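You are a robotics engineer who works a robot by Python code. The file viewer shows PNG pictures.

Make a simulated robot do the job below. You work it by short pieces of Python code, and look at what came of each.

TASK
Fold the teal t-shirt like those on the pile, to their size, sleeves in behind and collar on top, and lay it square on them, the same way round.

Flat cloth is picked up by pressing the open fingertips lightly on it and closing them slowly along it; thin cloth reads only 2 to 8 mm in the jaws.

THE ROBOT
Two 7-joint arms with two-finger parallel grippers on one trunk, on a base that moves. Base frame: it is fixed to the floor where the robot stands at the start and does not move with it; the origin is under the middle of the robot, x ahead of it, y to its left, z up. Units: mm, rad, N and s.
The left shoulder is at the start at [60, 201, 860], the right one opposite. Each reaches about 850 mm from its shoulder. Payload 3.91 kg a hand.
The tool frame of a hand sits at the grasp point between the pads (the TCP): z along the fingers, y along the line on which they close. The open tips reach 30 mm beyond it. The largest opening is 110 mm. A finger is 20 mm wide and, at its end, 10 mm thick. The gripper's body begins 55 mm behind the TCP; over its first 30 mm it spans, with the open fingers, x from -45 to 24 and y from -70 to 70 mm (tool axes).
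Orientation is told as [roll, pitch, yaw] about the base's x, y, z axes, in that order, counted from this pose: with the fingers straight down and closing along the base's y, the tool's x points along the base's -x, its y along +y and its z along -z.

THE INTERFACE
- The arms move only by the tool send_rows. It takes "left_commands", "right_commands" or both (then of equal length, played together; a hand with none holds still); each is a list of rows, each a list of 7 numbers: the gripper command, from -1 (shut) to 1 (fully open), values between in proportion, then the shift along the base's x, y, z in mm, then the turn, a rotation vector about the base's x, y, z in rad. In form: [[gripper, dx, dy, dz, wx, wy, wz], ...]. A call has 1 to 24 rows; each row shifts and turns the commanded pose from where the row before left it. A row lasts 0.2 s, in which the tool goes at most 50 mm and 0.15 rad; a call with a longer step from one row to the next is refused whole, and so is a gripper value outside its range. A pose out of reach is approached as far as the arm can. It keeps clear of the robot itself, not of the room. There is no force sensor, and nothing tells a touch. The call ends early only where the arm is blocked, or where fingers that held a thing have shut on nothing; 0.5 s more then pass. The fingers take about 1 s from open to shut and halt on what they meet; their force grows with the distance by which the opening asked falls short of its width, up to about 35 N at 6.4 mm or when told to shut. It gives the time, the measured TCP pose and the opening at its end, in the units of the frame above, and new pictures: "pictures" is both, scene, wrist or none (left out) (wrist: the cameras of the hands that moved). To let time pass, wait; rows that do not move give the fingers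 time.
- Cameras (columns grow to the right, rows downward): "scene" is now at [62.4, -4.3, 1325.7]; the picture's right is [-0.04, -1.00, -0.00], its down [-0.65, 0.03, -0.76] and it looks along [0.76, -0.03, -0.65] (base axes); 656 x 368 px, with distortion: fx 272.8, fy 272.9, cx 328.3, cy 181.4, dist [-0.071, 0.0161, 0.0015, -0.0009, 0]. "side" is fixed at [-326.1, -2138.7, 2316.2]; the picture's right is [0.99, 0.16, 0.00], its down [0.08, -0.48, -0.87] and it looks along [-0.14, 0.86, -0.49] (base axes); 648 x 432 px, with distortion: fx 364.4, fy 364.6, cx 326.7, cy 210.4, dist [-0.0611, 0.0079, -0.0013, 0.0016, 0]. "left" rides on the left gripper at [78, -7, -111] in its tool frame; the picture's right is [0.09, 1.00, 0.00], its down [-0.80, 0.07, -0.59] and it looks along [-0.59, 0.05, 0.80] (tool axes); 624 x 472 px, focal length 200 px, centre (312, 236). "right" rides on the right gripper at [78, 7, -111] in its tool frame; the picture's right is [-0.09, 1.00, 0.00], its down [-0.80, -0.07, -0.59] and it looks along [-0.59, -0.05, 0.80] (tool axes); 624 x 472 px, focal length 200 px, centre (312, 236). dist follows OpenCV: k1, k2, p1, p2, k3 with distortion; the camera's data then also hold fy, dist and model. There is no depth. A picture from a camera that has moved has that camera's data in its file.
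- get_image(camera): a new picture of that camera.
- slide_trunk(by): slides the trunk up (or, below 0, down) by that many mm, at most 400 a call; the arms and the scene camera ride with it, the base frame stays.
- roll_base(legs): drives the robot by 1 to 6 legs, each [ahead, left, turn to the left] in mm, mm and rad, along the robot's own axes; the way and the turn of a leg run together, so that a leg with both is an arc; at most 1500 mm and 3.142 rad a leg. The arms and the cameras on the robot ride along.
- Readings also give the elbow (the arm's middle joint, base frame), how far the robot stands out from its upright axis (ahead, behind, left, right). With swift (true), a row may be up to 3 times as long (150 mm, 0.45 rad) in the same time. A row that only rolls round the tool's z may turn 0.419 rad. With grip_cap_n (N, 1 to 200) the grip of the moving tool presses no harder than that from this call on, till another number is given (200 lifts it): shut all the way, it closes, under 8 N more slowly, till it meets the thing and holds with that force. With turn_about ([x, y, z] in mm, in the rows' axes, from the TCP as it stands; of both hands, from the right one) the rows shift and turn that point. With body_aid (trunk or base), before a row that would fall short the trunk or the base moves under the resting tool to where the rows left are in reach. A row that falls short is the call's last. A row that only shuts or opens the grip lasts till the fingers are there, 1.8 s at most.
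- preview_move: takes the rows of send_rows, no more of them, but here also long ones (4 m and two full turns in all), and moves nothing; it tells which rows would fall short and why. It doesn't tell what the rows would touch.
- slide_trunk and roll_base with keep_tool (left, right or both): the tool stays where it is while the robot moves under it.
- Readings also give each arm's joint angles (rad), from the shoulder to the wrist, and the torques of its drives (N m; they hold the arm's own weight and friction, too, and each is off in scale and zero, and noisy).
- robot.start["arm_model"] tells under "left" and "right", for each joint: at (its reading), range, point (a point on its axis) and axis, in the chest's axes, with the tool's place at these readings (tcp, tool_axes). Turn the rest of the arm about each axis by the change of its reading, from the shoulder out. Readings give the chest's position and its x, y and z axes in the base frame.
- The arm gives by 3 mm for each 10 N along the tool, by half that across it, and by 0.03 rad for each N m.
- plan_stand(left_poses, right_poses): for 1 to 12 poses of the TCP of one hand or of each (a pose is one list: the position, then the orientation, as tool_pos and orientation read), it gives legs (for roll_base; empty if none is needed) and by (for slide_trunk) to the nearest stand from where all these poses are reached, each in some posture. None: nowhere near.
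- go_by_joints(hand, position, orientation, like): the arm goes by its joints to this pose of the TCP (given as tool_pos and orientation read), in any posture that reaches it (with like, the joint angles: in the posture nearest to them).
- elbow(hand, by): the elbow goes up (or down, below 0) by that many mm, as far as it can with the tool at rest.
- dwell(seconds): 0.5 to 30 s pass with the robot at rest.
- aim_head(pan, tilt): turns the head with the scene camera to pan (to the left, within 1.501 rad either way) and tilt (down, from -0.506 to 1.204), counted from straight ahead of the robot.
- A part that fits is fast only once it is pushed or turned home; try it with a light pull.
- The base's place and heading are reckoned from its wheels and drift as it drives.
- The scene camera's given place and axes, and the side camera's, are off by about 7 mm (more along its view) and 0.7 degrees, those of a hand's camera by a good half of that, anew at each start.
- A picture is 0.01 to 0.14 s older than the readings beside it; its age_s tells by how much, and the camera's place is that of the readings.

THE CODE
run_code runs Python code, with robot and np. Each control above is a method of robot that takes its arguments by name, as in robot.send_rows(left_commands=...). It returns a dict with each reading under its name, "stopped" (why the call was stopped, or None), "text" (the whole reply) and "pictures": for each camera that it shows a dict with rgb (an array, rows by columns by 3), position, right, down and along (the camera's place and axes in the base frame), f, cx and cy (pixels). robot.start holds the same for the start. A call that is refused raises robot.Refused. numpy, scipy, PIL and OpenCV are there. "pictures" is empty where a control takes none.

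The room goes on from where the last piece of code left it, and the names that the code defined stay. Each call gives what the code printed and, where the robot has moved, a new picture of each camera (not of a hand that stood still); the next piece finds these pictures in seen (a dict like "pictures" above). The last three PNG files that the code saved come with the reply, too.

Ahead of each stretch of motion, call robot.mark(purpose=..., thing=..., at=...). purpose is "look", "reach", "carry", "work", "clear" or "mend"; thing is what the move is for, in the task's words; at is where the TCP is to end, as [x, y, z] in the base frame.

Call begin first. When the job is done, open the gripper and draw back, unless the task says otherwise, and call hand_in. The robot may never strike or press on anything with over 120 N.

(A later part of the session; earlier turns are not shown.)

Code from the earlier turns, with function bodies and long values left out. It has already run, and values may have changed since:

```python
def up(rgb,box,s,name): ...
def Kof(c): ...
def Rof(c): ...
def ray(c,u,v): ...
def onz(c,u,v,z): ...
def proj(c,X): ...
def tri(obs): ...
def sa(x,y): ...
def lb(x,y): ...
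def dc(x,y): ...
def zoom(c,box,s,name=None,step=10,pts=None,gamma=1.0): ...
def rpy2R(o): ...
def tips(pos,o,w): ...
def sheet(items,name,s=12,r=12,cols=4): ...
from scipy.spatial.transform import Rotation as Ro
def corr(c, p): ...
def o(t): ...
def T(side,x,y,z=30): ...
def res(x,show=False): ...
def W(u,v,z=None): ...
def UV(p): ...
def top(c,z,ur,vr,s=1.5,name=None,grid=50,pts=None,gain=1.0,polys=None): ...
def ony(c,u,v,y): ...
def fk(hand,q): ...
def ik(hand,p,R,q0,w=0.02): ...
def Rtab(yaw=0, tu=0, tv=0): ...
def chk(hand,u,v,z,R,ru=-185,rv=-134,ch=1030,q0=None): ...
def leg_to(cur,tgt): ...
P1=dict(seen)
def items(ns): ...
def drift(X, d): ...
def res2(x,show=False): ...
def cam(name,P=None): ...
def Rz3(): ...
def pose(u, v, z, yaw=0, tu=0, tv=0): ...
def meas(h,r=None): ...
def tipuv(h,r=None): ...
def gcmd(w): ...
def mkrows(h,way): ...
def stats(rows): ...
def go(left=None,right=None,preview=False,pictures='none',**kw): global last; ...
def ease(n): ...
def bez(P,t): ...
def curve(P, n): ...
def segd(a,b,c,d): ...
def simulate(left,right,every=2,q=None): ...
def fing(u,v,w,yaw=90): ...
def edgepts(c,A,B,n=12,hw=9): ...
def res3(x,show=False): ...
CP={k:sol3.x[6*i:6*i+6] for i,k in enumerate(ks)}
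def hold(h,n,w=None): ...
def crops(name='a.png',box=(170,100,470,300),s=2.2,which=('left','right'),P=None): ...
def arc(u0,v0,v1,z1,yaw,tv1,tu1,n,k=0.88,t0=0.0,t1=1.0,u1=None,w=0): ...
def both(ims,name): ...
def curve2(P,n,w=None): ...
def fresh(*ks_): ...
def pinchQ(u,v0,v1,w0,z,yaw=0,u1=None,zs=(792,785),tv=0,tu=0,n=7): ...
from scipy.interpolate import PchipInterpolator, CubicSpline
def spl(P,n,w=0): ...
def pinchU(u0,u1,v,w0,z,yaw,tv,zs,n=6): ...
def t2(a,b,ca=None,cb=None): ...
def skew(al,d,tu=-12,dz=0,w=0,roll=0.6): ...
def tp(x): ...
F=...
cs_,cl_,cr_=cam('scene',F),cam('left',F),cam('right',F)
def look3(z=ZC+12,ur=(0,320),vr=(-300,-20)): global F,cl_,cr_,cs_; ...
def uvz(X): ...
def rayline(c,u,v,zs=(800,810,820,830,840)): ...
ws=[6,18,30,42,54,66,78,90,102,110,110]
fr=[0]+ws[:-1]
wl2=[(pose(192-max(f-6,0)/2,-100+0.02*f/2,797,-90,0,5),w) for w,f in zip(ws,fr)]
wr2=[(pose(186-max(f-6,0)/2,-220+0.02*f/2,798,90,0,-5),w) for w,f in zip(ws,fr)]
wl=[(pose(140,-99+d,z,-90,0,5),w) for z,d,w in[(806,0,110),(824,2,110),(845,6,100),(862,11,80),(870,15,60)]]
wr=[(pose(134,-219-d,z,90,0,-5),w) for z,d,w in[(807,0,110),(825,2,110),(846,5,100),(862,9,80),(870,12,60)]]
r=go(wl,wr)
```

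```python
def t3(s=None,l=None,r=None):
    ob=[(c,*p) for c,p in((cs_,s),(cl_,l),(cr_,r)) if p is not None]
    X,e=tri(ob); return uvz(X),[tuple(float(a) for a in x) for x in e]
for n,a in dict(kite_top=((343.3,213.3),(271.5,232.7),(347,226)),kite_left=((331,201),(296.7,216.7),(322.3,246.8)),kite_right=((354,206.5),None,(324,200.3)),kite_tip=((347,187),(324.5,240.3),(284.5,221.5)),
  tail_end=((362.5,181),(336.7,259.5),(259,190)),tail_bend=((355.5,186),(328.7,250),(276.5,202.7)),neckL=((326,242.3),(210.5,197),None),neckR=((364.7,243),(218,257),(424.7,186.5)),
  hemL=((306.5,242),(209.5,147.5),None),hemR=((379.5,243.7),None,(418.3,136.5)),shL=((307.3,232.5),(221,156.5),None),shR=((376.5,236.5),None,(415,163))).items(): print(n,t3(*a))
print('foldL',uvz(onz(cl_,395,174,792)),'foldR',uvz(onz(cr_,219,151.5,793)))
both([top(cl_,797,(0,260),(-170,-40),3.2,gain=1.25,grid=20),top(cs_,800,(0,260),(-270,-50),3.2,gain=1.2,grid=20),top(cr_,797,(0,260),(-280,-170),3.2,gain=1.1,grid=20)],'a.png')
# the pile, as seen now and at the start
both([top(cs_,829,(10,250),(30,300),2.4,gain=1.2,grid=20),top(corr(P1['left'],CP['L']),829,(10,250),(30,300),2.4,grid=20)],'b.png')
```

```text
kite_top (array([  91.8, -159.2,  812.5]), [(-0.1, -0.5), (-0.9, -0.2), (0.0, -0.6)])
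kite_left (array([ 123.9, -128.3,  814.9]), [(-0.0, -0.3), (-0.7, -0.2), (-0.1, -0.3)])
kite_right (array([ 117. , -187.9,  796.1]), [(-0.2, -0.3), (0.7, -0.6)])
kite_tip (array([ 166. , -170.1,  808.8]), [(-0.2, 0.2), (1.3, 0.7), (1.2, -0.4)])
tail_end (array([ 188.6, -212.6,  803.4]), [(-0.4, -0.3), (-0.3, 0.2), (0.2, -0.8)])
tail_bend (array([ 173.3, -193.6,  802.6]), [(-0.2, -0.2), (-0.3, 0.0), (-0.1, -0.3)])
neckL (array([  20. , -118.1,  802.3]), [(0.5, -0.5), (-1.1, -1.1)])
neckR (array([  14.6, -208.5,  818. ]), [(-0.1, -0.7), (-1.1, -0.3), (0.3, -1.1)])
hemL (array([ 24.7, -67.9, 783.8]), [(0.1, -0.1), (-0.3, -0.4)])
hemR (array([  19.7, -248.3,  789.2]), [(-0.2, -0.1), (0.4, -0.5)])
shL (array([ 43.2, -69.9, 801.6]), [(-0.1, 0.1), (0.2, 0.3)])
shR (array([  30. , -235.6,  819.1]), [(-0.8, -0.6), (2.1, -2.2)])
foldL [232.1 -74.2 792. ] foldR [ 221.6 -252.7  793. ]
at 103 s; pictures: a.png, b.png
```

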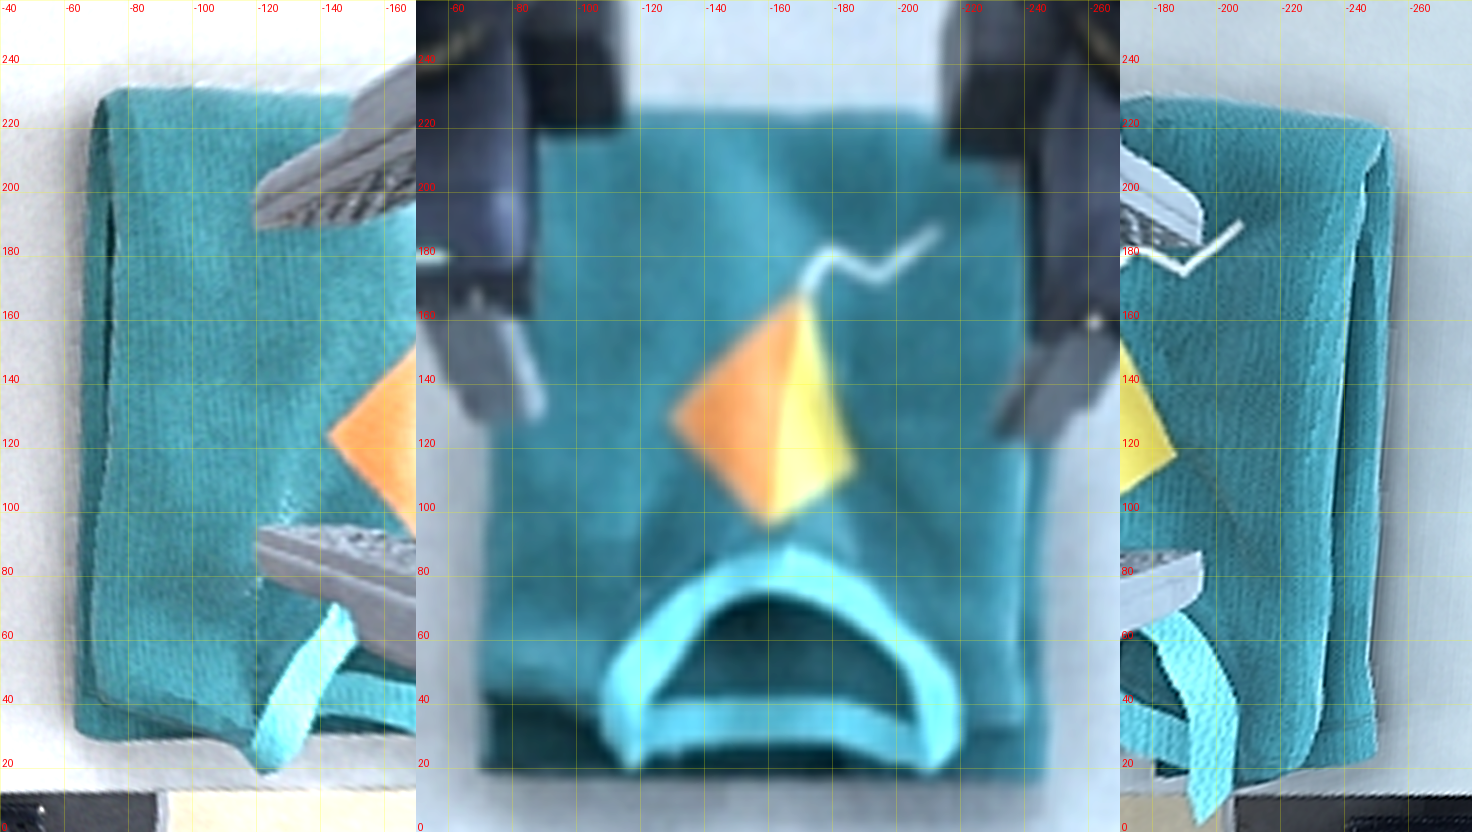

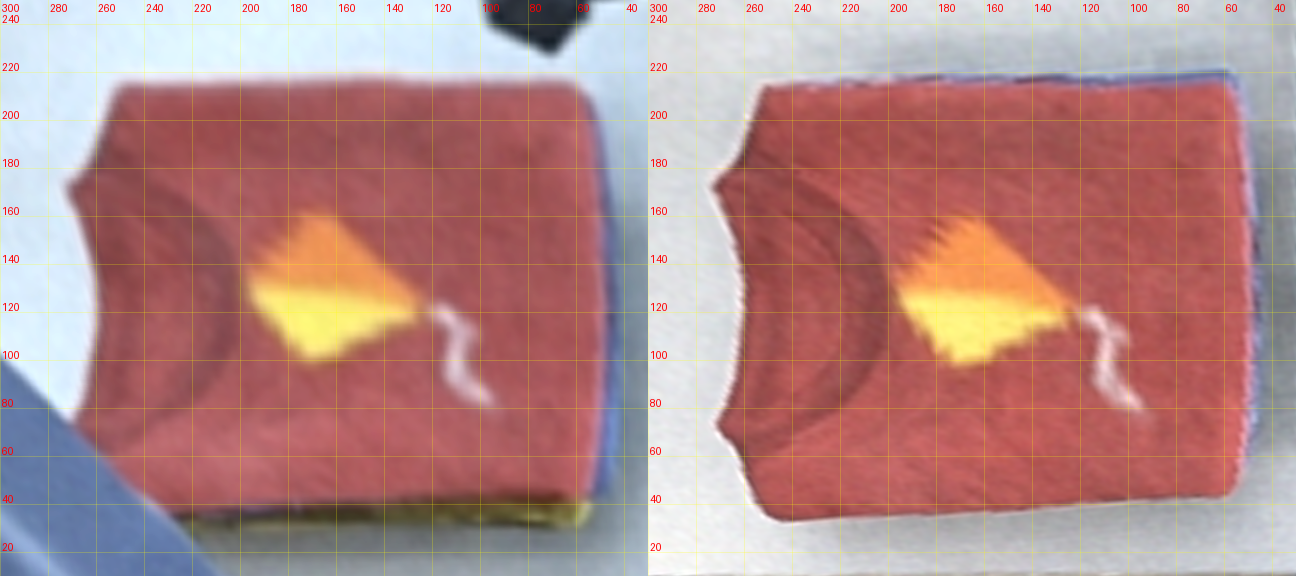

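```python
robot.mark(purpose='reach',thing='folded teal t-shirt, collar corners',at=[float(x) for x in pose(53,-84,787,-90)[0]])
P3=dict(F)
r=robot.roll_base(legs=[[-95,0,0]]); last=r; print(r['text'])
CMD={h:meas(h) for h in('left','right')}; print(tipuv('left'),tipuv('right'))
F=fresh('left','right','scene','side'); cs_,cl_,cr_=cam('scene',F),cam('left',F),cam('right',F)
top(cs_,780.5,(-20,640),(-470,470),1.35,'a.png',gain=1.1)
both([zoom(F['left'],(250,120,510,290),2.6,step=10,gamma=.7),zoom(F['right'],(110,120,370,290),2.6,step=10,gamma=.8)],'b.png')
```

```text
t: 104.1
left_tool_pos: [565.5, -170.9, 900.5]
left_orientation: [-0.002, -0.091, -1.37]
left_grip_width: 59.8
left_joint angles: [0.024, 0.581, 0.595, 2.1, -0.756, 0.843, -0.463]
left_joint torques: [-4.29, -8.67, 2.51, -3.55, 0.15, -0.2, 0.05]
left_elbow: [414.0, 48.0, 1293.0]
right_tool_pos: [588.5, -320.0, 901.1]
right_orientation: [0.004, -0.089, 1.768]
right_grip_width: 59.8
right_joint angles: [-0.166, 0.44, 0.244, 2.162, -0.531, 0.728, -0.744]
right_joint torques: [-3.04, -9.3, 2.07, -3.62, 0.01, -0.02, -0.02]
right_elbow: [488.0, -535.0, 1325.0]
trunk travel left (down, up): [-473.0, 117.0]
robot x, y, heading: [230.8, -296.1, 0.198]
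stands out: [410.0, 290.0, 380.0, 360.0]
chest position: [234.9, -296.6, 1029.1]
chest axes: [[0.98, 0.1988, -0.0014], [-0.1988, 0.98, 0.0], [0.0014, 0.0003, 1.0]]
head pan, tilt: [-0.002, 1.072]
[ 45.8 -83.7 870.6] [  39.  -229.   871.2]
at 104 s; pictures: scene, right, left, side, a.png, b.png
```

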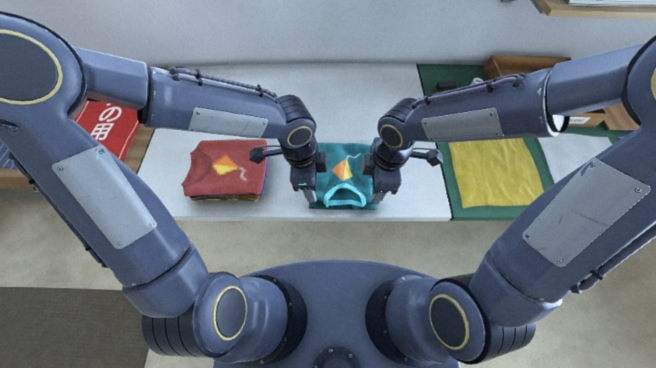

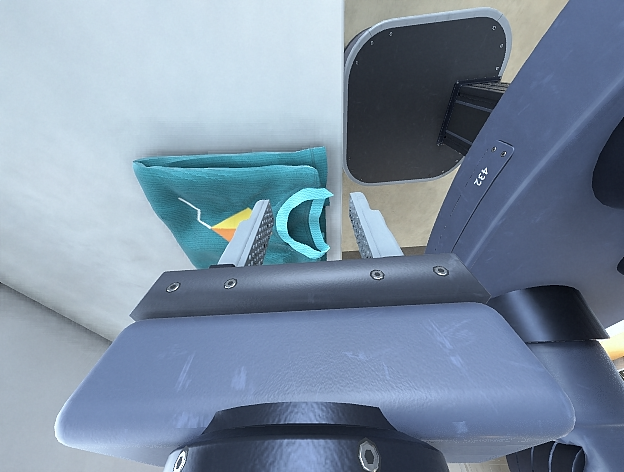

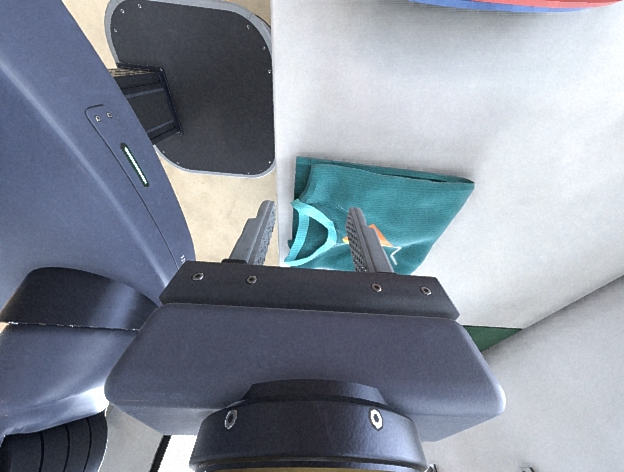

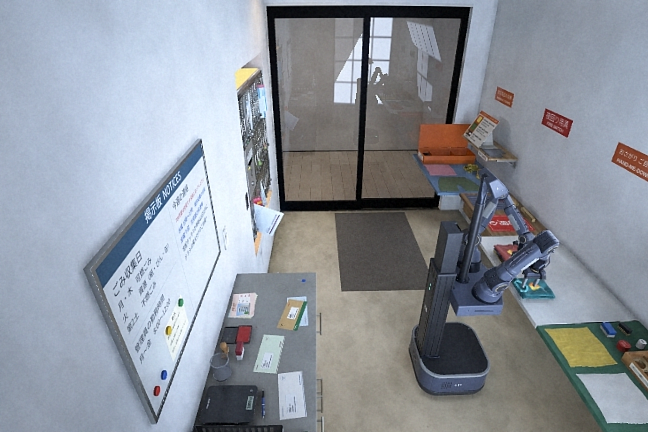

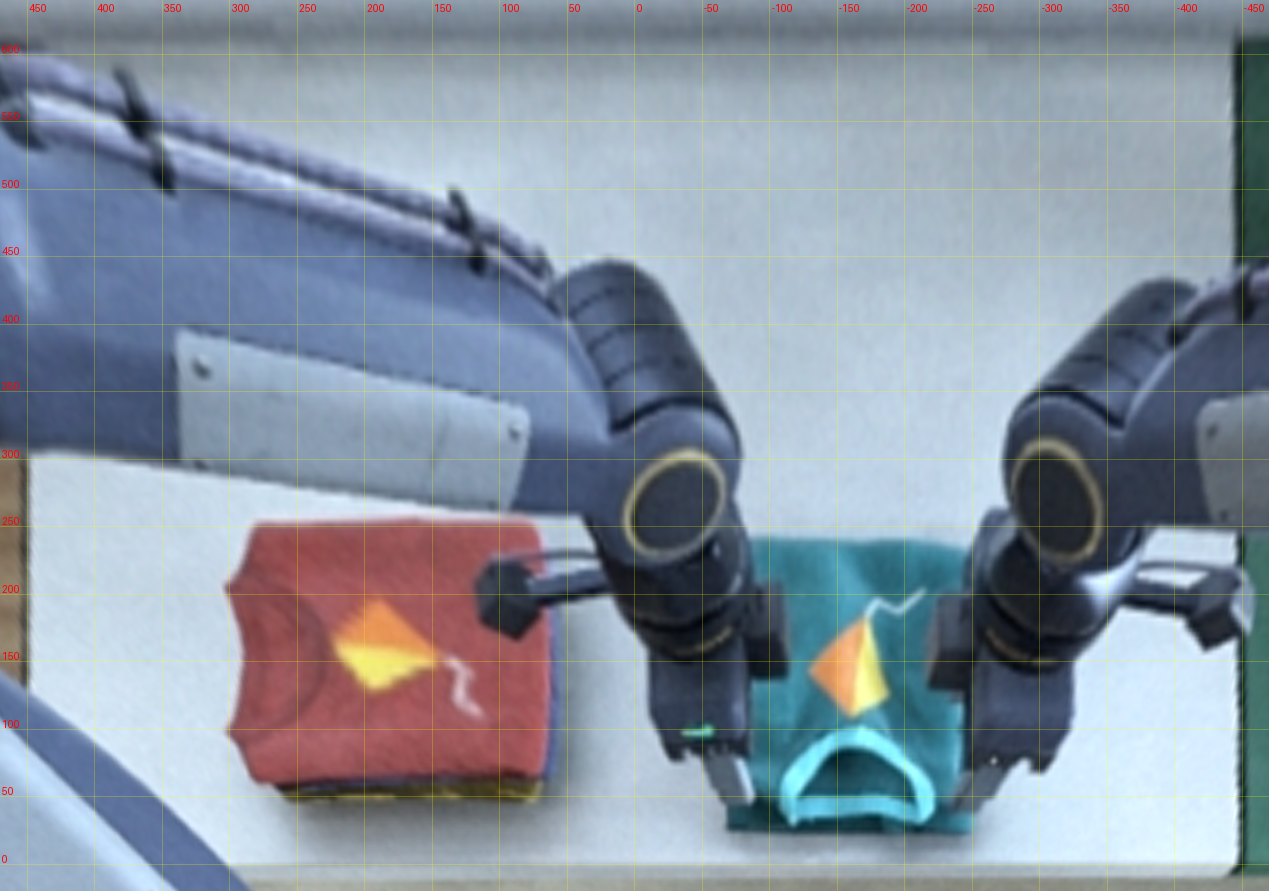

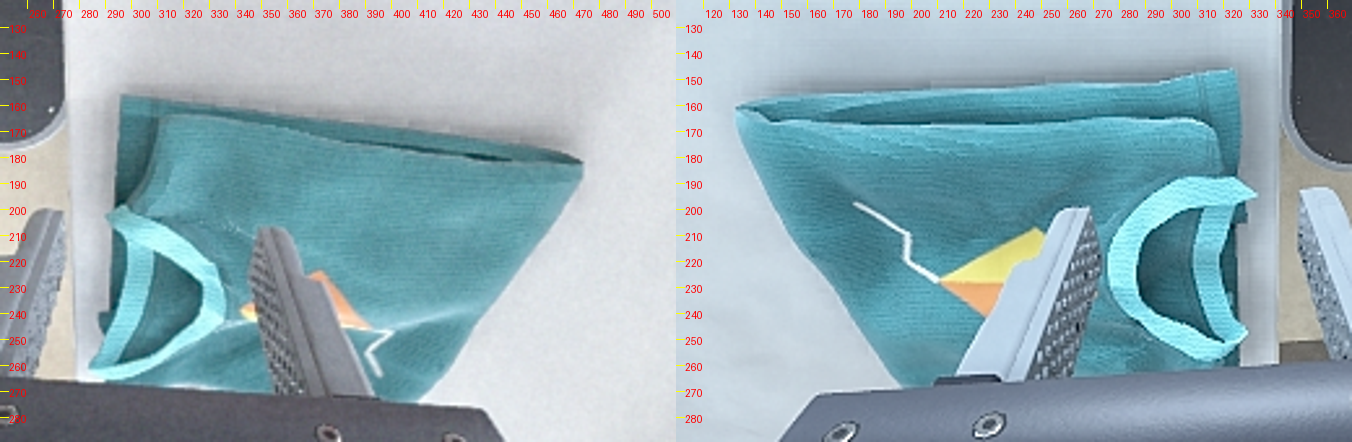

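```python
print('hemL',uvz(onz(cl_,292,155.5,784)),'hemR',uvz(onz(cr_,321.5,145,789)),'tail',t3(None,(392.5,264),(175,197)),'neckL',t3(None,(287,201.5),(326,247.5)),'neckR',t3(None,(280,261),(330,194.5)))
print('edge',uvz(onz(cl_,273,160,780.3)),uvz(onz(cr_,338.5,160,780.3)))
def ppose(u,v,z,yaw,tu,tv,rot=0):
    R=Rz3()@Ro.from_rotvec([0,0,np.radians(rot)]).as_matrix()@Rtab(yaw,tu,tv); return W(u,v,z)-30*R[:,2],R
# carry, checked as if the base stayed: lay-down at robot-relative v
def pair(ub,vb,z,rot,tu=-8,lean=6,w=0,sp=(5,146)):
    a=np.radians(rot); c,s=np.cos(a),np.sin(a)
    A=np.array([ub,vb])+np.array([c*sp[0]-s*sp[1],s*sp[0]+c*sp[1]])
    return (ppose(A[0],A[1],z,-90,tu,lean,rot),w),(ppose(ub,vb,z,90,tu,-lean,rot),w)
seq=[pair(48,-230,787,0,-5,3,42),pair(67,-230,787,0,-12,3),pair(110,-230,900,0),pair(110,-225,1000,-10),pair(90,-225,1030,-30),pair(70,-225,1030,-60),pair(58,-225,1030,-90,0),pair(58,-220,1000,-90,0),pair(58,-140,920,-90,-5),pair(58,-63,842,-90,-10),pair(58,-20,842,-90,-5)]
wl=[s[0] for s in seq]; wr=[s[1] for s in seq]
simulate(wl,wr,every=1); r=go(wl,wr,preview=True)
```

```text
hemL [ 21.8 -68.  784. ] hemR [  24.7 -248.4  789. ] tail (array([ 187.6, -213.5,  805. ]), [(2.0, 1.2), (3.3, -1.0)]) neckL (array([  22.6, -115.1,  804.4]), [(3.0, 0.3), (2.6, 0.0)]) neckR (array([  15.5, -207.1,  818.6]), [(2.7, 0.1), (3.7, 0.0)])
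edge [ -0.  -76.7 780.3] [   6.3 -228.   780.3]
0 d 149 [np.float64(0.0), np.float64(0.0)] [-0.1  0.8  0.4  2.2 -1.2  0.6 -0.1] [-0.4  0.7 -0.1  2.2 -0.8  0.3 -0.5]
1 d 149 [np.float64(0.0), np.float64(0.0)] [-0.2  0.8  0.3  2.2 -1.4  0.6  0.1] [-0.6  0.7 -0.3  2.3 -0.9  0.2 -0.3]
2 d 152 [np.float64(0.0), np.float64(0.0)] [ 0.1  0.6  0.7  2.  -0.9  0.9 -0.5] [-0.4  0.4 -0.   2.  -0.4  0.7 -0.9]
3 d 152 [np.float64(0.0), np.float64(0.0)] [ 0.1  0.5  0.8  1.7 -0.7  1.2 -0.8] [-0.5  0.3 -0.   1.9 -0.4  1.  -0.8]
4 d 152 [np.float64(0.0), np.float64(0.0)] [ 0.1  0.6  0.9  1.5 -0.7  1.3 -1.2] [-0.6  0.2 -0.   1.9 -0.4  1.1 -0.3]
5 d 152 [np.float64(0.0), np.float64(0.0)] [-0.   0.9  0.9  1.2 -0.8  1.5 -1.7] [-0.7  0.2 -0.1  1.9 -0.5  1.2  0.3]
6 d 148 [np.float64(0.0), np.float64(0.0)] [-0.4  1.1  0.9  0.8 -0.9  1.8 -2.2] [-0.7  0.2 -0.1  1.9 -0.4  1.2  0.7]
7 d 152 [np.float64(0.0), np.float64(0.0)] [-0.3  1.1  0.9  0.9 -0.9  1.7 -2.2] [-0.7  0.2 -0.1  2.  -0.4  1.1  0.7]
8 d 152 [np.float64(0.0), np.float64(0.0)] [ 0.   1.   0.9  1.3 -0.9  1.5 -2.2] [-0.8  0.6 -0.1  1.9 -0.4  0.9  1. ]
9 d 150 [np.float64(0.0), np.float64(0.0)] [ 0.3  1.1  0.9  1.5 -0.9  1.2 -2.3] [-0.9  0.9 -0.1  1.7 -0.4  0.9  1.2]
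10 d 145 [np.float64(0.0), np.float64(0.0)] [ 0.3  1.   0.9  1.5 -1.   1.3 -2.4] [-0.9  1.  -0.1  1.6 -0.4  0.8  1.2]
{'left_commands': (11, np.float64(121.9), np.float64(0.555)), 'right_commands': (11, np.float64(121.9), np.float64(0.527))}
every row is in reach
at 104 s; pictures: scene, side
```

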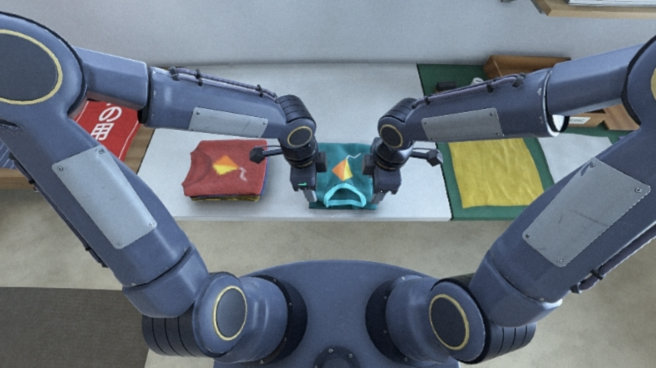

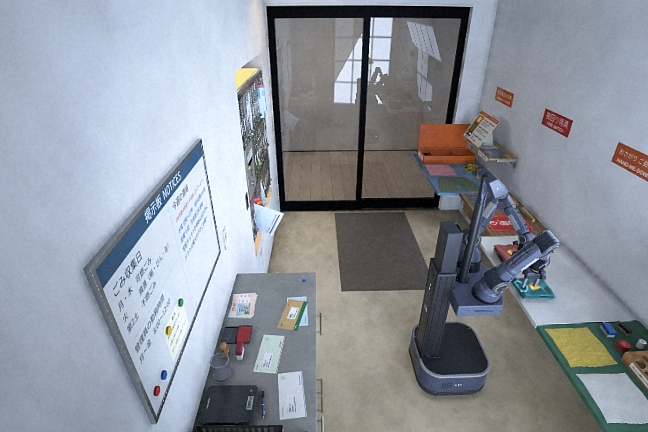

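```python
def pinchB(u0,u1,v,yaw,tv,w0=42,z0=783.5,z1=784.3):
    way=[(pose(u0,v,z,yaw,-5,tv),w0) for z in(805,794,787,z0,z0)]
    ws=list(np.linspace(w0,4,9)[1:])+[0,0,0]
    fr=[0]+[1-(w-4)/(w0-4) if w>0 else 1 for w in ws[:-1]]
    return way+[(pose(u0+(u1-u0)*f,v,z0+(z1-z0)*f,yaw,-5-6*f,tv),w) for w,f in zip(ws,fr)]
wl=curve2([list(tipuv('left'))+[-90,0,5,60],[52,-84.5,850,-90,-3,4,42],[55.5,-84.5,820,-90,-5,3,42]],4)+pinchB(55.5,73.5,-84.5,-90,3)
wr=curve2([list(tipuv('right'))+[90,0,-5,60],[48,-231,850,90,-3,-4,42],[51.5,-231.5,822,90,-5,-3,42]],4)+pinchB(51.5,69.5,-231.5,90,-3,z0=784.2,z1=785)
r=go(wl[:9],wr[:9])
F=crops('b.png',box=(210,140,420,280),s=3)
```

```text
{'left_commands': (9, np.float64(16.0), np.float64(0.029)), 'right_commands': (9, np.float64(17.0), np.float64(0.029))}
left tip [ 55.4 -85.2 786.9] err [-0.1 -0.7  3.4] [ 0.001 -0.004 -0.006] w 42.2 tq [-3.13, -6.97, 0.54, -0.34, 0.32, 0.3, 0.06]
right tip [  51.2 -231.1  786.6] err [-0.3  0.2  2.4] [0.005 0.001 0.001] w 41.5 tq [-2.74, -9.39, 1.05, -1.23, 0.06, 0.09, -0.04]
at 106 s; pictures: scene, right, left, side, b.png
```

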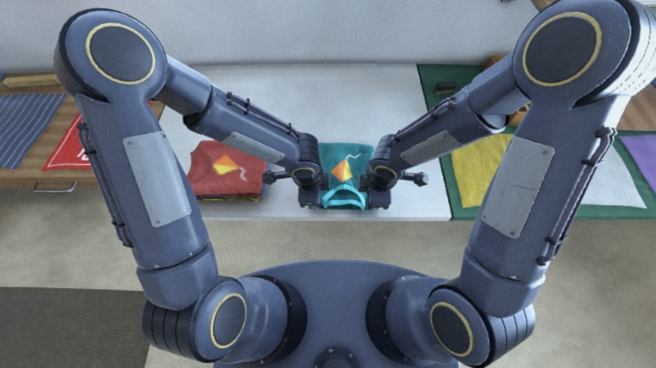

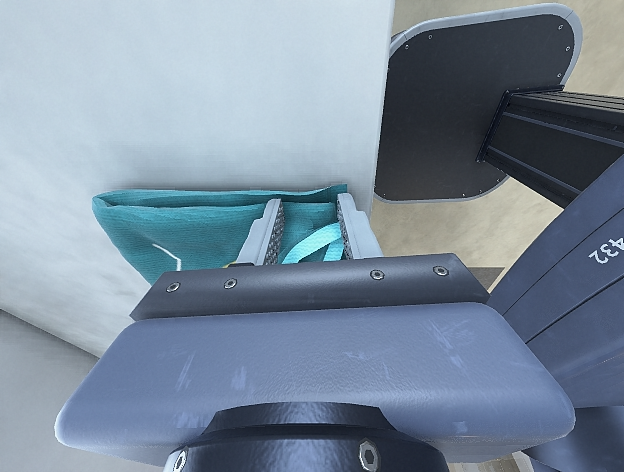

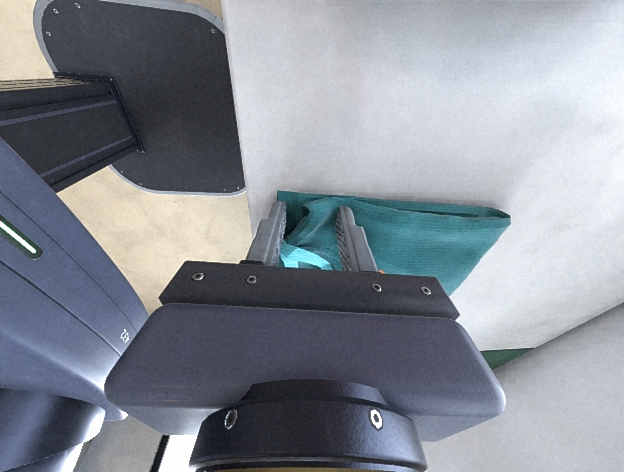

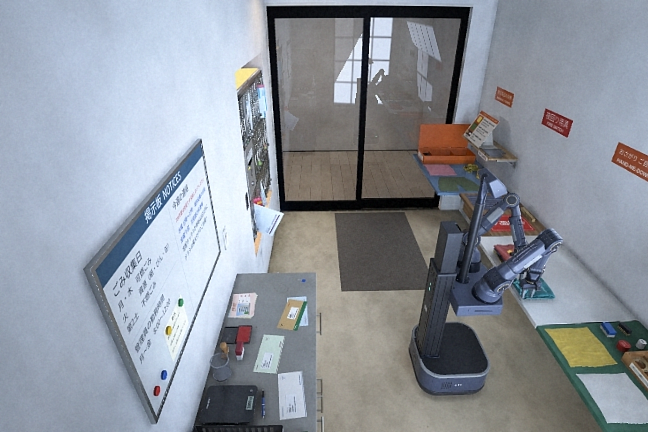

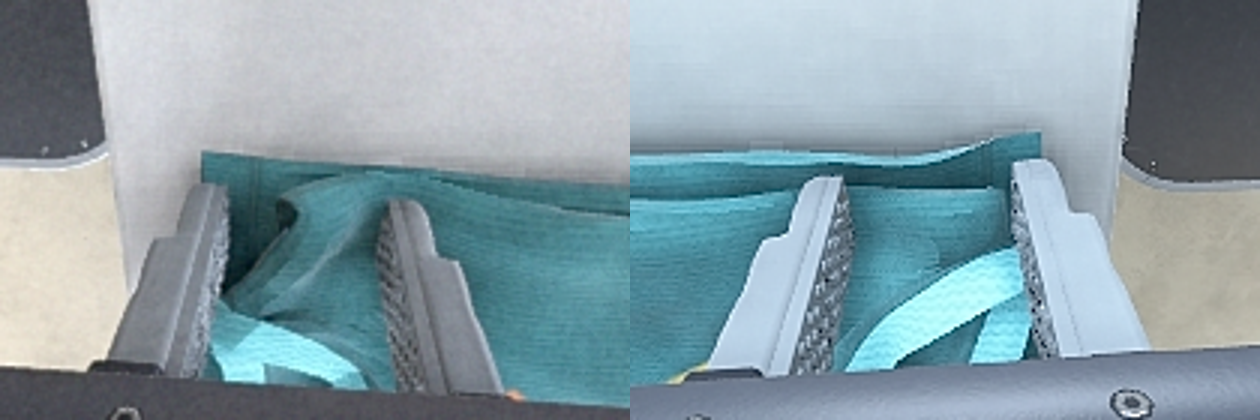

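```python
wl=pinchB(55.5,73.5,-84.5,-90,3,z0=783.3,z1=783.8)[5:]
wr=pinchB(51.5,69.5,-231.5,90,-3,z0=783,z1=783.6)[5:]
robot.mark(purpose='work',thing='folded teal t-shirt, pinch collar corners',at=[float(x) for x in wl[-1][0][0]])
r=go(wl,wr)
F=crops('a.png',box=(210,140,420,280),s=3)
```

```text
{'left_commands': (11, np.float64(1.9), np.float64(0.013)), 'right_commands': (11, np.float64(1.9), np.float64(0.013))}
left tip [ 71.9 -84.8 787.4] err [-1.5 -0.3  3.6] [-0.007  0.003 -0.004] w 8.8 tq [-2.86, -7.33, 0.3, -2.1, -0.11, 0.26, 0.13]
right tip [  67.9 -230.2  786.7] err [-1.9  0.9  3.1] [ 0.002 -0.003 -0.004] w 7.8 tq [-2.08, -8.12, -0.1, -1.48, -0.1, 0.34, -0.05]
at 109 s; pictures: scene, right, left, side, a.png
```

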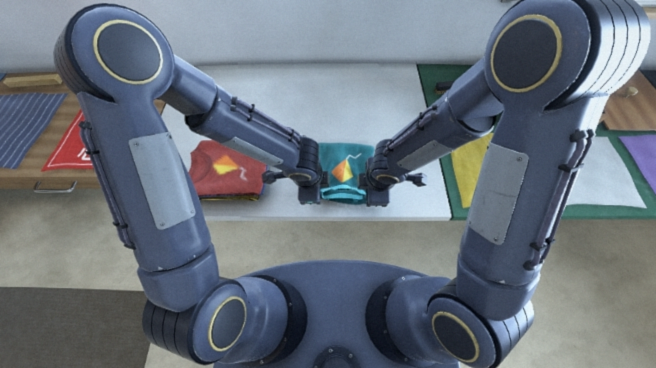

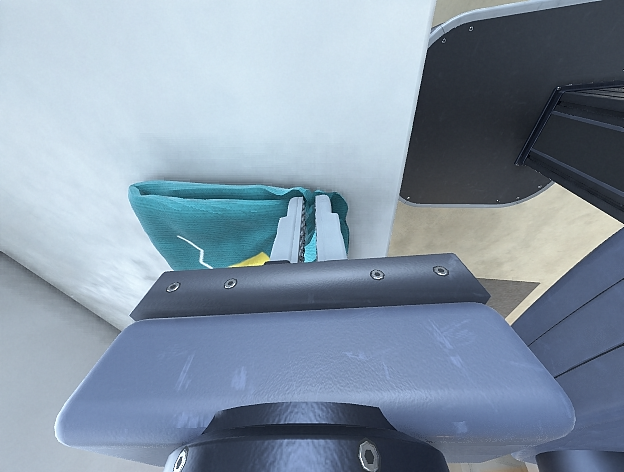

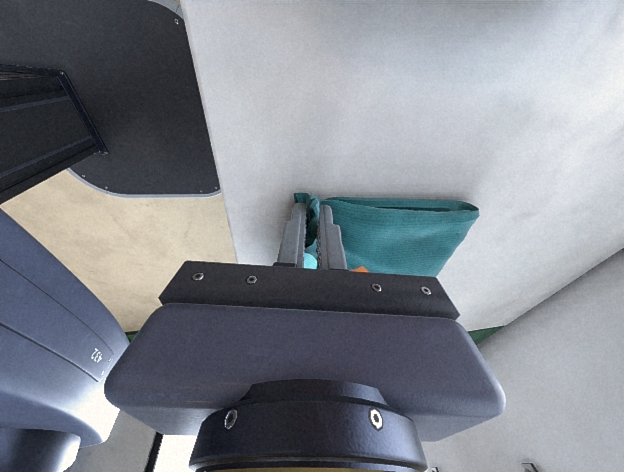

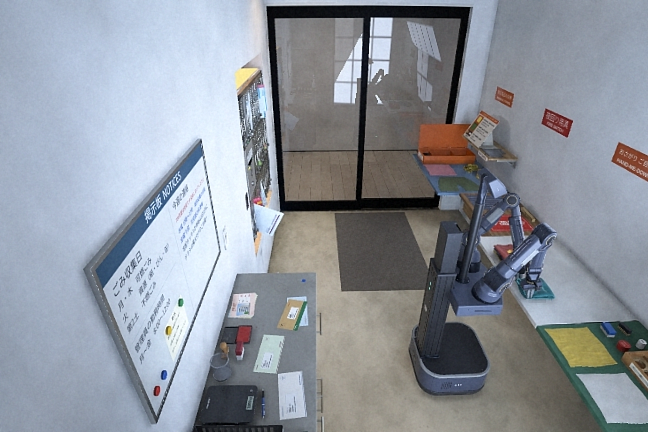

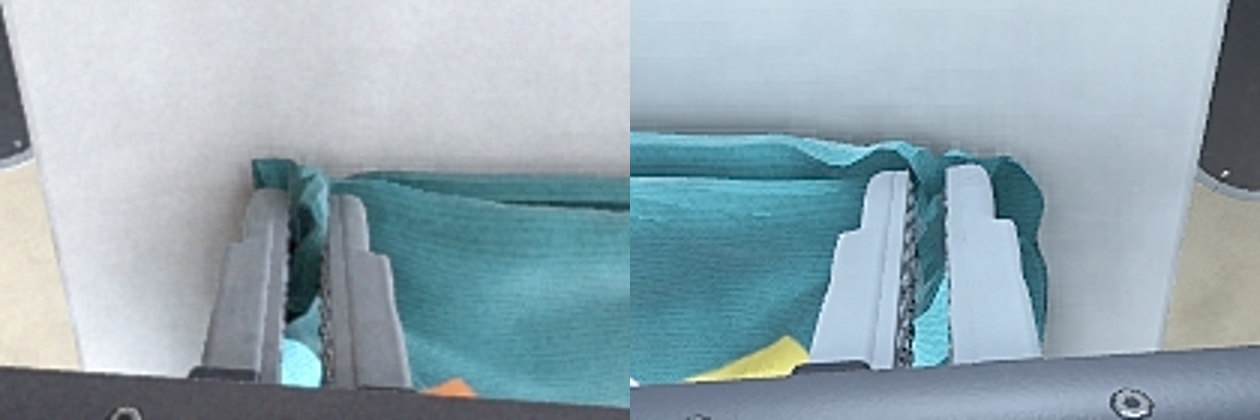

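```python
def pr(u,z,tu): return (pose(u+4,-84.5,z,-90,tu,3),0),(pose(u,-231.5,z,90,tu,-3),0)
S_=[pr(70,792,-11),pr(73,804,-10),pr(79,819,-9),pr(87,835,-8),pr(93,846,-7)]
robot.mark(purpose='carry',thing='folded teal t-shirt',at=[float(x) for x in ppose(55,222,842,90,-10,-3,-90)[0]])
r=go([s[0] for s in S_],[s[1] for s in S_])
F=fresh('left','right','scene','side'); both([zoom(F['left'],(240,140,460,280),3,step=0,gamma=.7),zoom(F['right'],(160,130,380,270),3,step=0,gamma=.8)],'a.png')
both([zoom(F['scene'],(295,130,395,225),7,step=0,gamma=.8),zoom(F['side'],(510,265,570,310),10,step=0,gamma=.7)],'b.png')
```

```text
{'left_commands': (5, np.float64(18.2), np.float64(0.017)), 'right_commands': (5, np.float64(18.2), np.float64(0.017))}
left tip [ 96.3 -84.4 846.4] err [-0.7 -0.1  0.4] [ 0.001 -0.002 -0.002] w 8.5 tq [-4.64, -9.88, 2.41, -3.26, -0.03, -0.32, 0.18]
right tip [  93.  -231.2  846.8] err [0.  0.3 0.8] [-0.001  0.003  0.002] w 7.1 tq [-3.29, -10.26, 2.18, -3.0, 0.01, 0.07, -0.05]
at 112 s; pictures: scene, right, left, side, a.png, b.png
```

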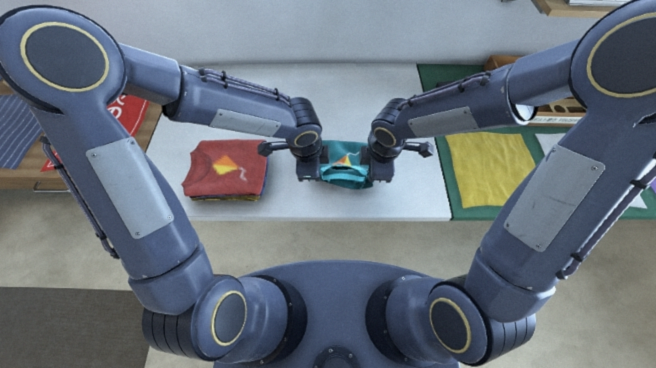

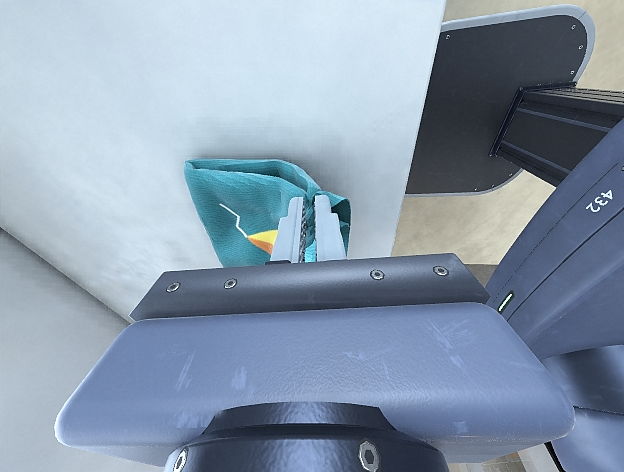

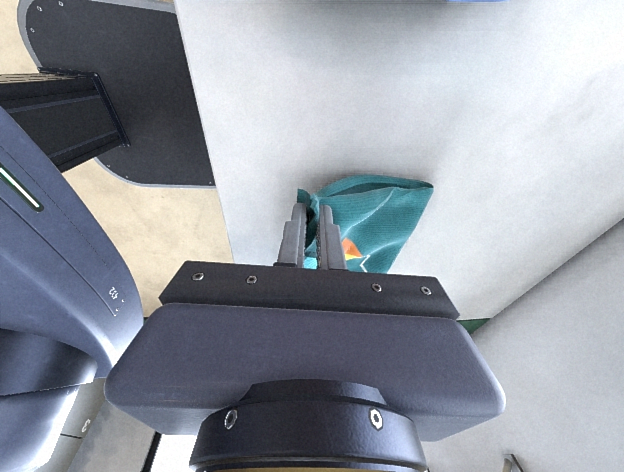

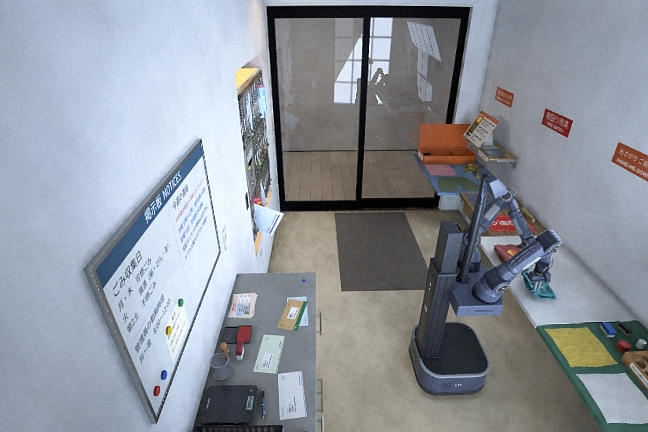

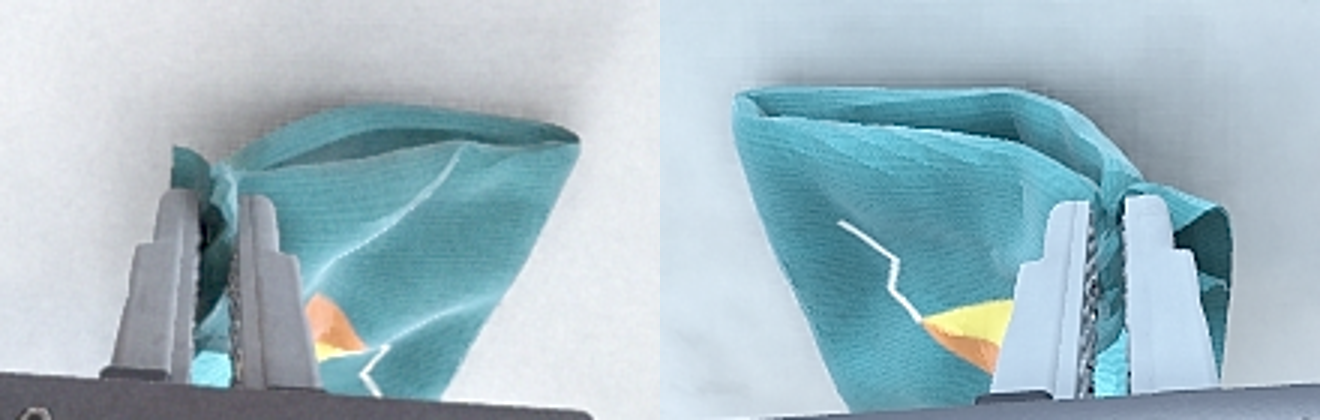

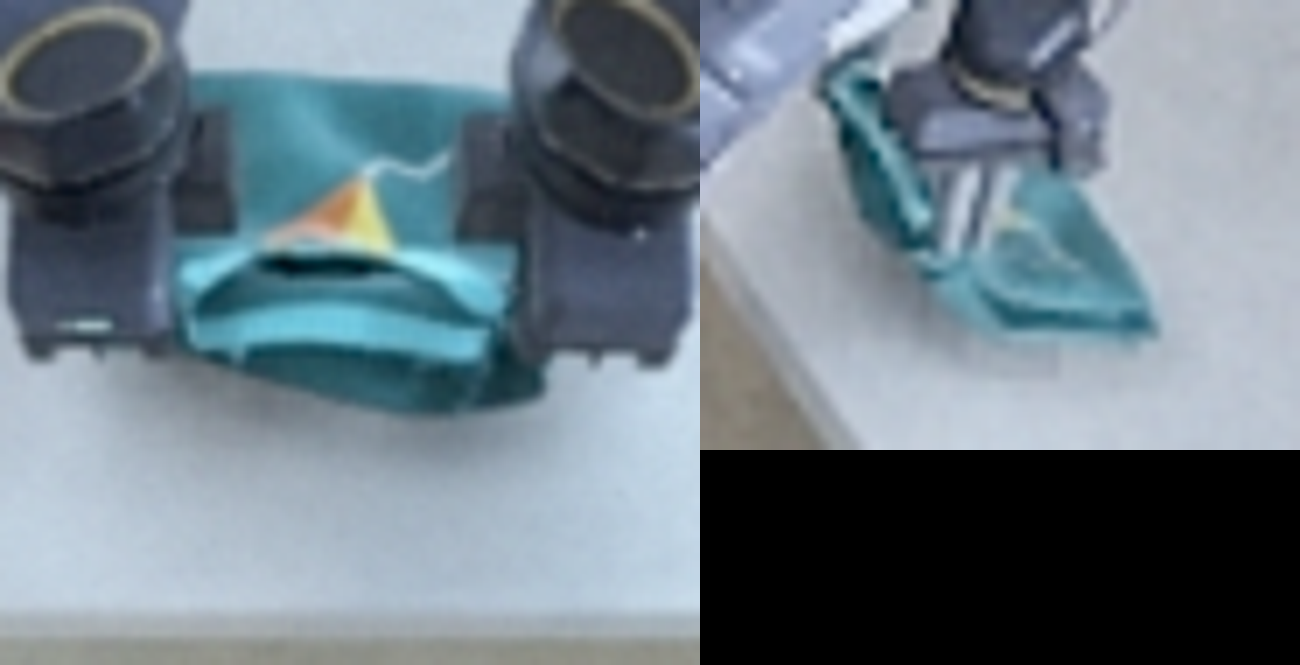

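```python
def pair(ub,vb,z,rot,tu=-8,lean=3,w=0,sp=(4,147),dzl=0):
    a=np.radians(rot); c,s=np.cos(a),np.sin(a)
    A=np.array([ub,vb])+np.array([c*sp[0]-s*sp[1],s*sp[0]+c*sp[1]])
    return (ppose(A[0],A[1],z+dzl,-90,tu,lean,rot),w),(ppose(ub,vb,z,90,tu,-lean,rot),w)
P=np.array([(93,-231.5,846,0,-7,3),(108,-231.5,895,0,-5,3.5),(116,-231,945,-1,-3,4),(113,-230,990,-8,-1,5),(100,-229,1020,-26,0,5.5),(82,-228,1030,-49,0,6),(66,-227,1030,-71,0,6),(58,-226,1030,-87,0,6)],float)
cs=CubicSpline(np.linspace(0,1,len(P)),P,bc_type='natural')
S_=[pair(*b) for b in cs(ease(24))]
wl=[s[0] for s in S_]; wr=[s[1] for s in S_]
r=go(wl,wr,preview=True)
if 'every row is in reach' in r['text']:
    r=go(wl,wr)
    F=fresh('left','right','scene','side'); both([zoom(F['left'],(200,100,440,300),2.7,step=0,gamma=.7),zoom(F['right'],(180,100,420,300),2.7,step=0,gamma=.8)],'a.png')
    both([zoom(F['scene'],(300,60,440,210),4.5,step=0,gamma=.8),zoom(F['side'],(505,235,585,310),8,step=0,gamma=.7)],'b.png')
```

```text
{'left_commands': (24, np.float64(17.2), np.float64(0.142)), 'right_commands': (24, np.float64(16.6), np.float64(0.142))}
every row is in reach
{'left_commands': (24, np.float64(17.2), np.float64(0.142)), 'right_commands': (24, np.float64(16.6), np.float64(0.142))}
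left tip [ 205.  -222.8 1030.4] err [ 0.3 -0.6  0.4] [0.001 0.006 0.001] w 7.1 tq [-6.17, -14.91, 2.55, -3.48, 0.35, 0.08, -0.02]
right tip [  58.  -226.3 1030.5] err [ 0.2 -0.4  0.5] [0.001 0.002 0.003] w 6.5 tq [-1.81, -6.14, 1.53, -5.42, -0.03, -0.07, 0.03]
at 120 s; pictures: scene, right, left, side, a.png, b.png
```

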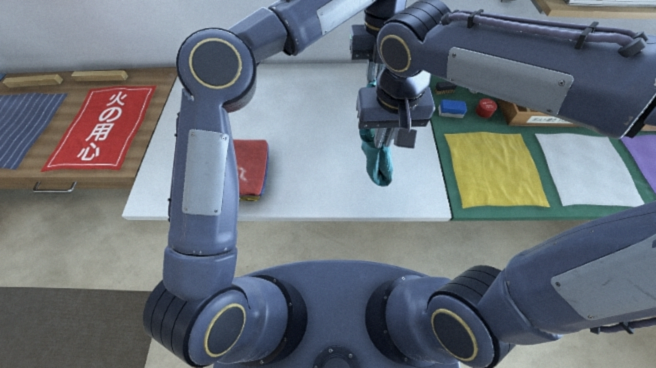

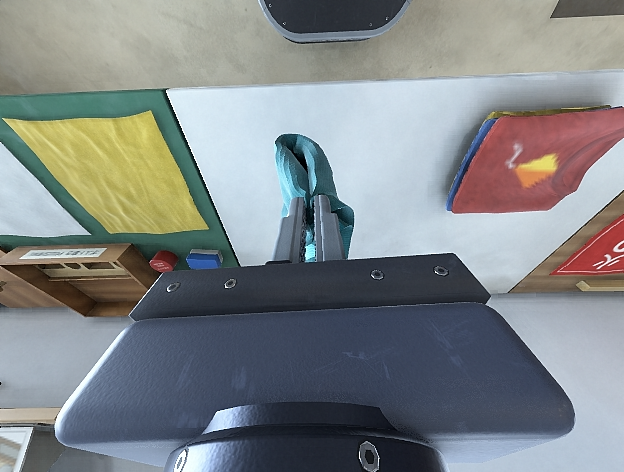

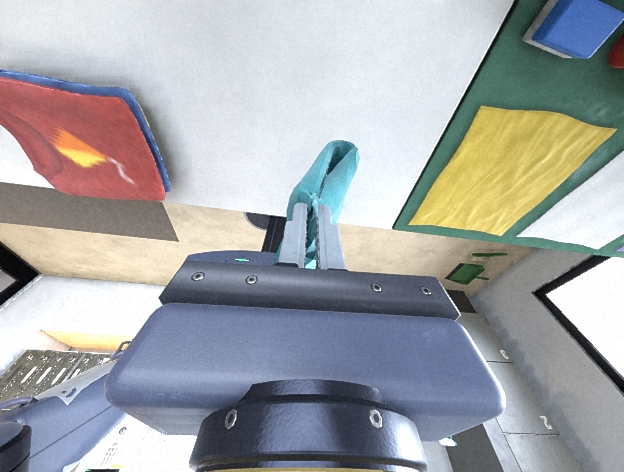

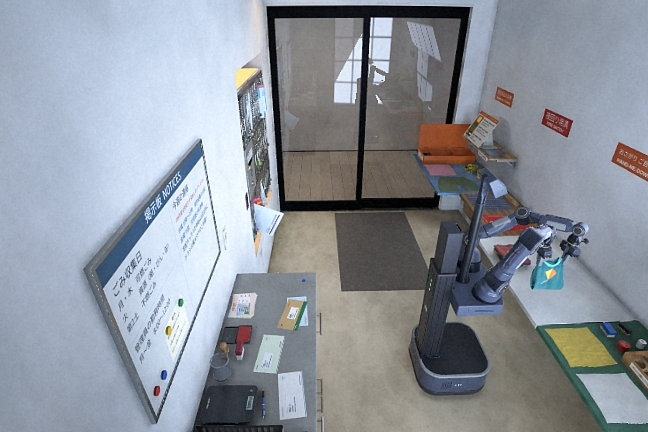

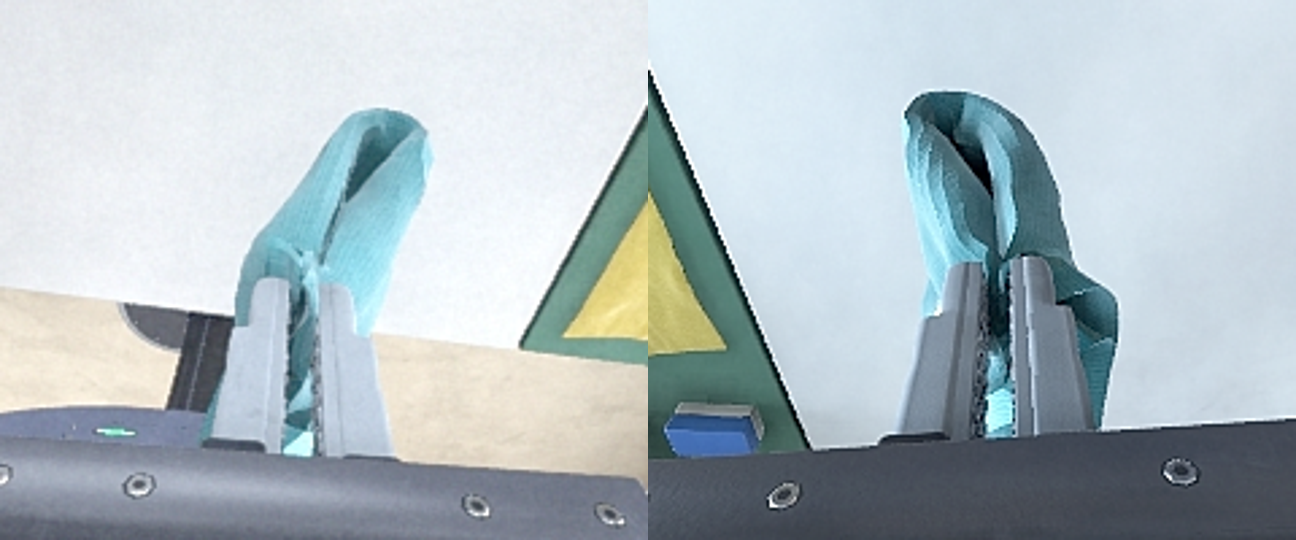

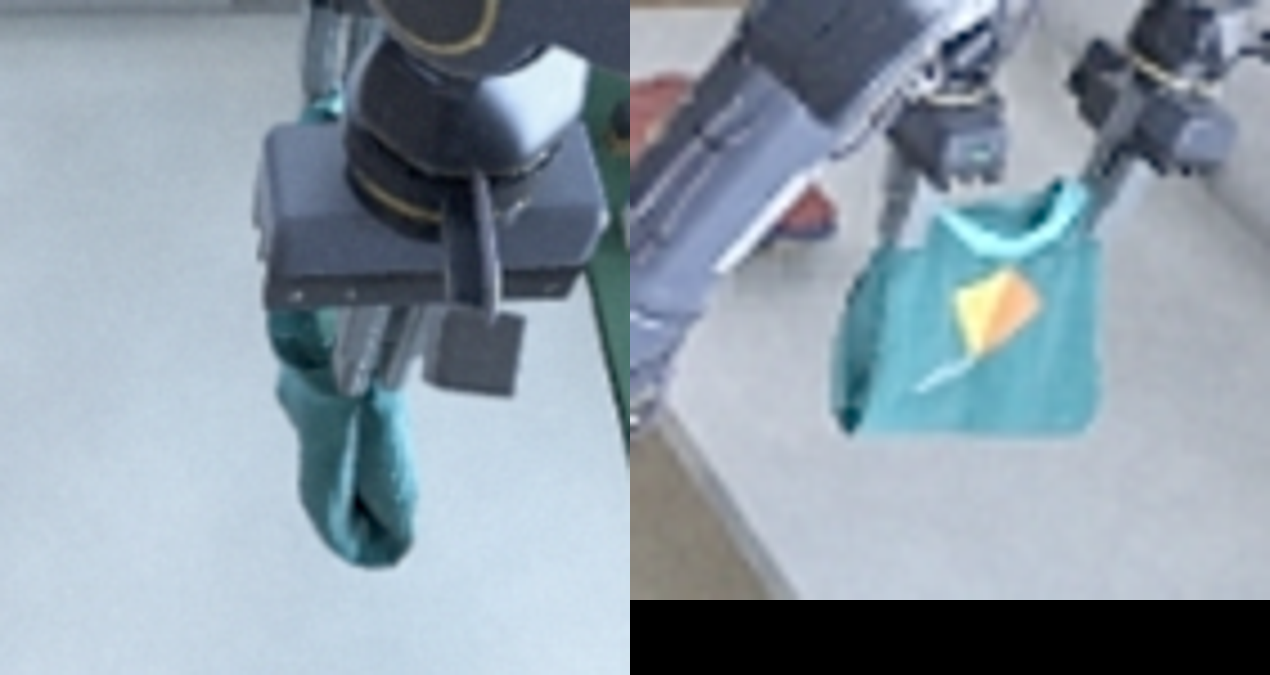

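```python
cs_,cl_,cr_,cd_=cam('scene',F),cam('left',F),cam('right',F),cam('side',F)
print('near bottom',t3((300+372/4.5-.5,60+568/4.5-.5),None,(180+(945-648)/2.7-.5,100+92/2.7-.5)))
X,e=tri([(cl_,200+385/2.7-.5,100+108/2.7-.5),(cd_,505+(1092-630)/8-.5,235+425/8-.5)]); print('far bottom',uvz(X),e)
print(rayline(cl_,342,139.5,(860,870,880)))
r=robot.roll_base(legs=[[0,272,0]]); last=r; print(r['text'])
CMD={h:meas(h) for h in('left','right')}; print(tipuv('left'),tipuv('right'))
F=fresh('left','right','scene','side'); cs_,cl_,cr_,cd_=cam('scene',F),cam('left',F),cam('right',F),cam('side',F)
both([top(cr_,829,(-20,260),(0,300),2.1,gain=1.1,grid=20),top(cl_,829,(-20,260),(0,300),2.1,grid=20)],'a.png')
top(cs_,780.5,(-20,640),(-470,470),1.35,'b.png',gain=1.1)
```

```text
near bottom (array([  46.2, -252.3,  871.1]), [(-0.1, -0.0), (-0.2, -0.1)])
far bottom [ 230.5 -265.6  877.6] [array([ 5.9, -4.4]), array([-1.6, -0.8])]
[array([ 218.8, -262. ,  860. ]), array([ 221.7, -260.3,  870. ]), array([ 224.6, -258.6,  880. ])]
t: 121.8
left_tool_pos: [699.7, -15.8, 1059.6]
left_orientation: [-0.003, -0.11, -2.88]
left_grip_width: 7.1
left_joint angles: [-0.354, 1.091, 0.822, 0.792, -0.841, 1.805, -2.173]
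left_joint torques: [-6.1, -14.88, 2.66, -3.8, 0.16, 0.13, -0.09]
left_elbow: [481.0, 186.0, 1212.0]
right_tool_pos: [550.5, -51.5, 1060.0]
right_orientation: [0.002, -0.103, 0.264]
right_grip_width: 6.5
right_joint angles: [-0.457, 0.178, 0.154, 1.897, -0.394, 1.21, 0.707]
right_joint torques: [-2.59, -6.07, 1.82, -6.07, 0.11, -0.07, 0.03]
right_elbow: [353.0, -300.0, 1351.0]
trunk travel left (down, up): [-474.0, 116.0]
robot x, y, heading: [181.6, -37.5, 0.21]
stands out: [630.0, 290.0, 290.0, 370.0]
chest position: [182.7, -40.4, 1029.6]
chest axes: [[0.9779, 0.2093, -0.002], [-0.2093, 0.9779, 0.0014], [0.0022, -0.0009, 1.0]]
head pan, tilt: [-0.002, 1.072]
[ 204.7   44.6 1029.8] [  57.7   39.3 1030.2]
at 122 s; pictures: scene, right, left, side, a.png, b.png
```

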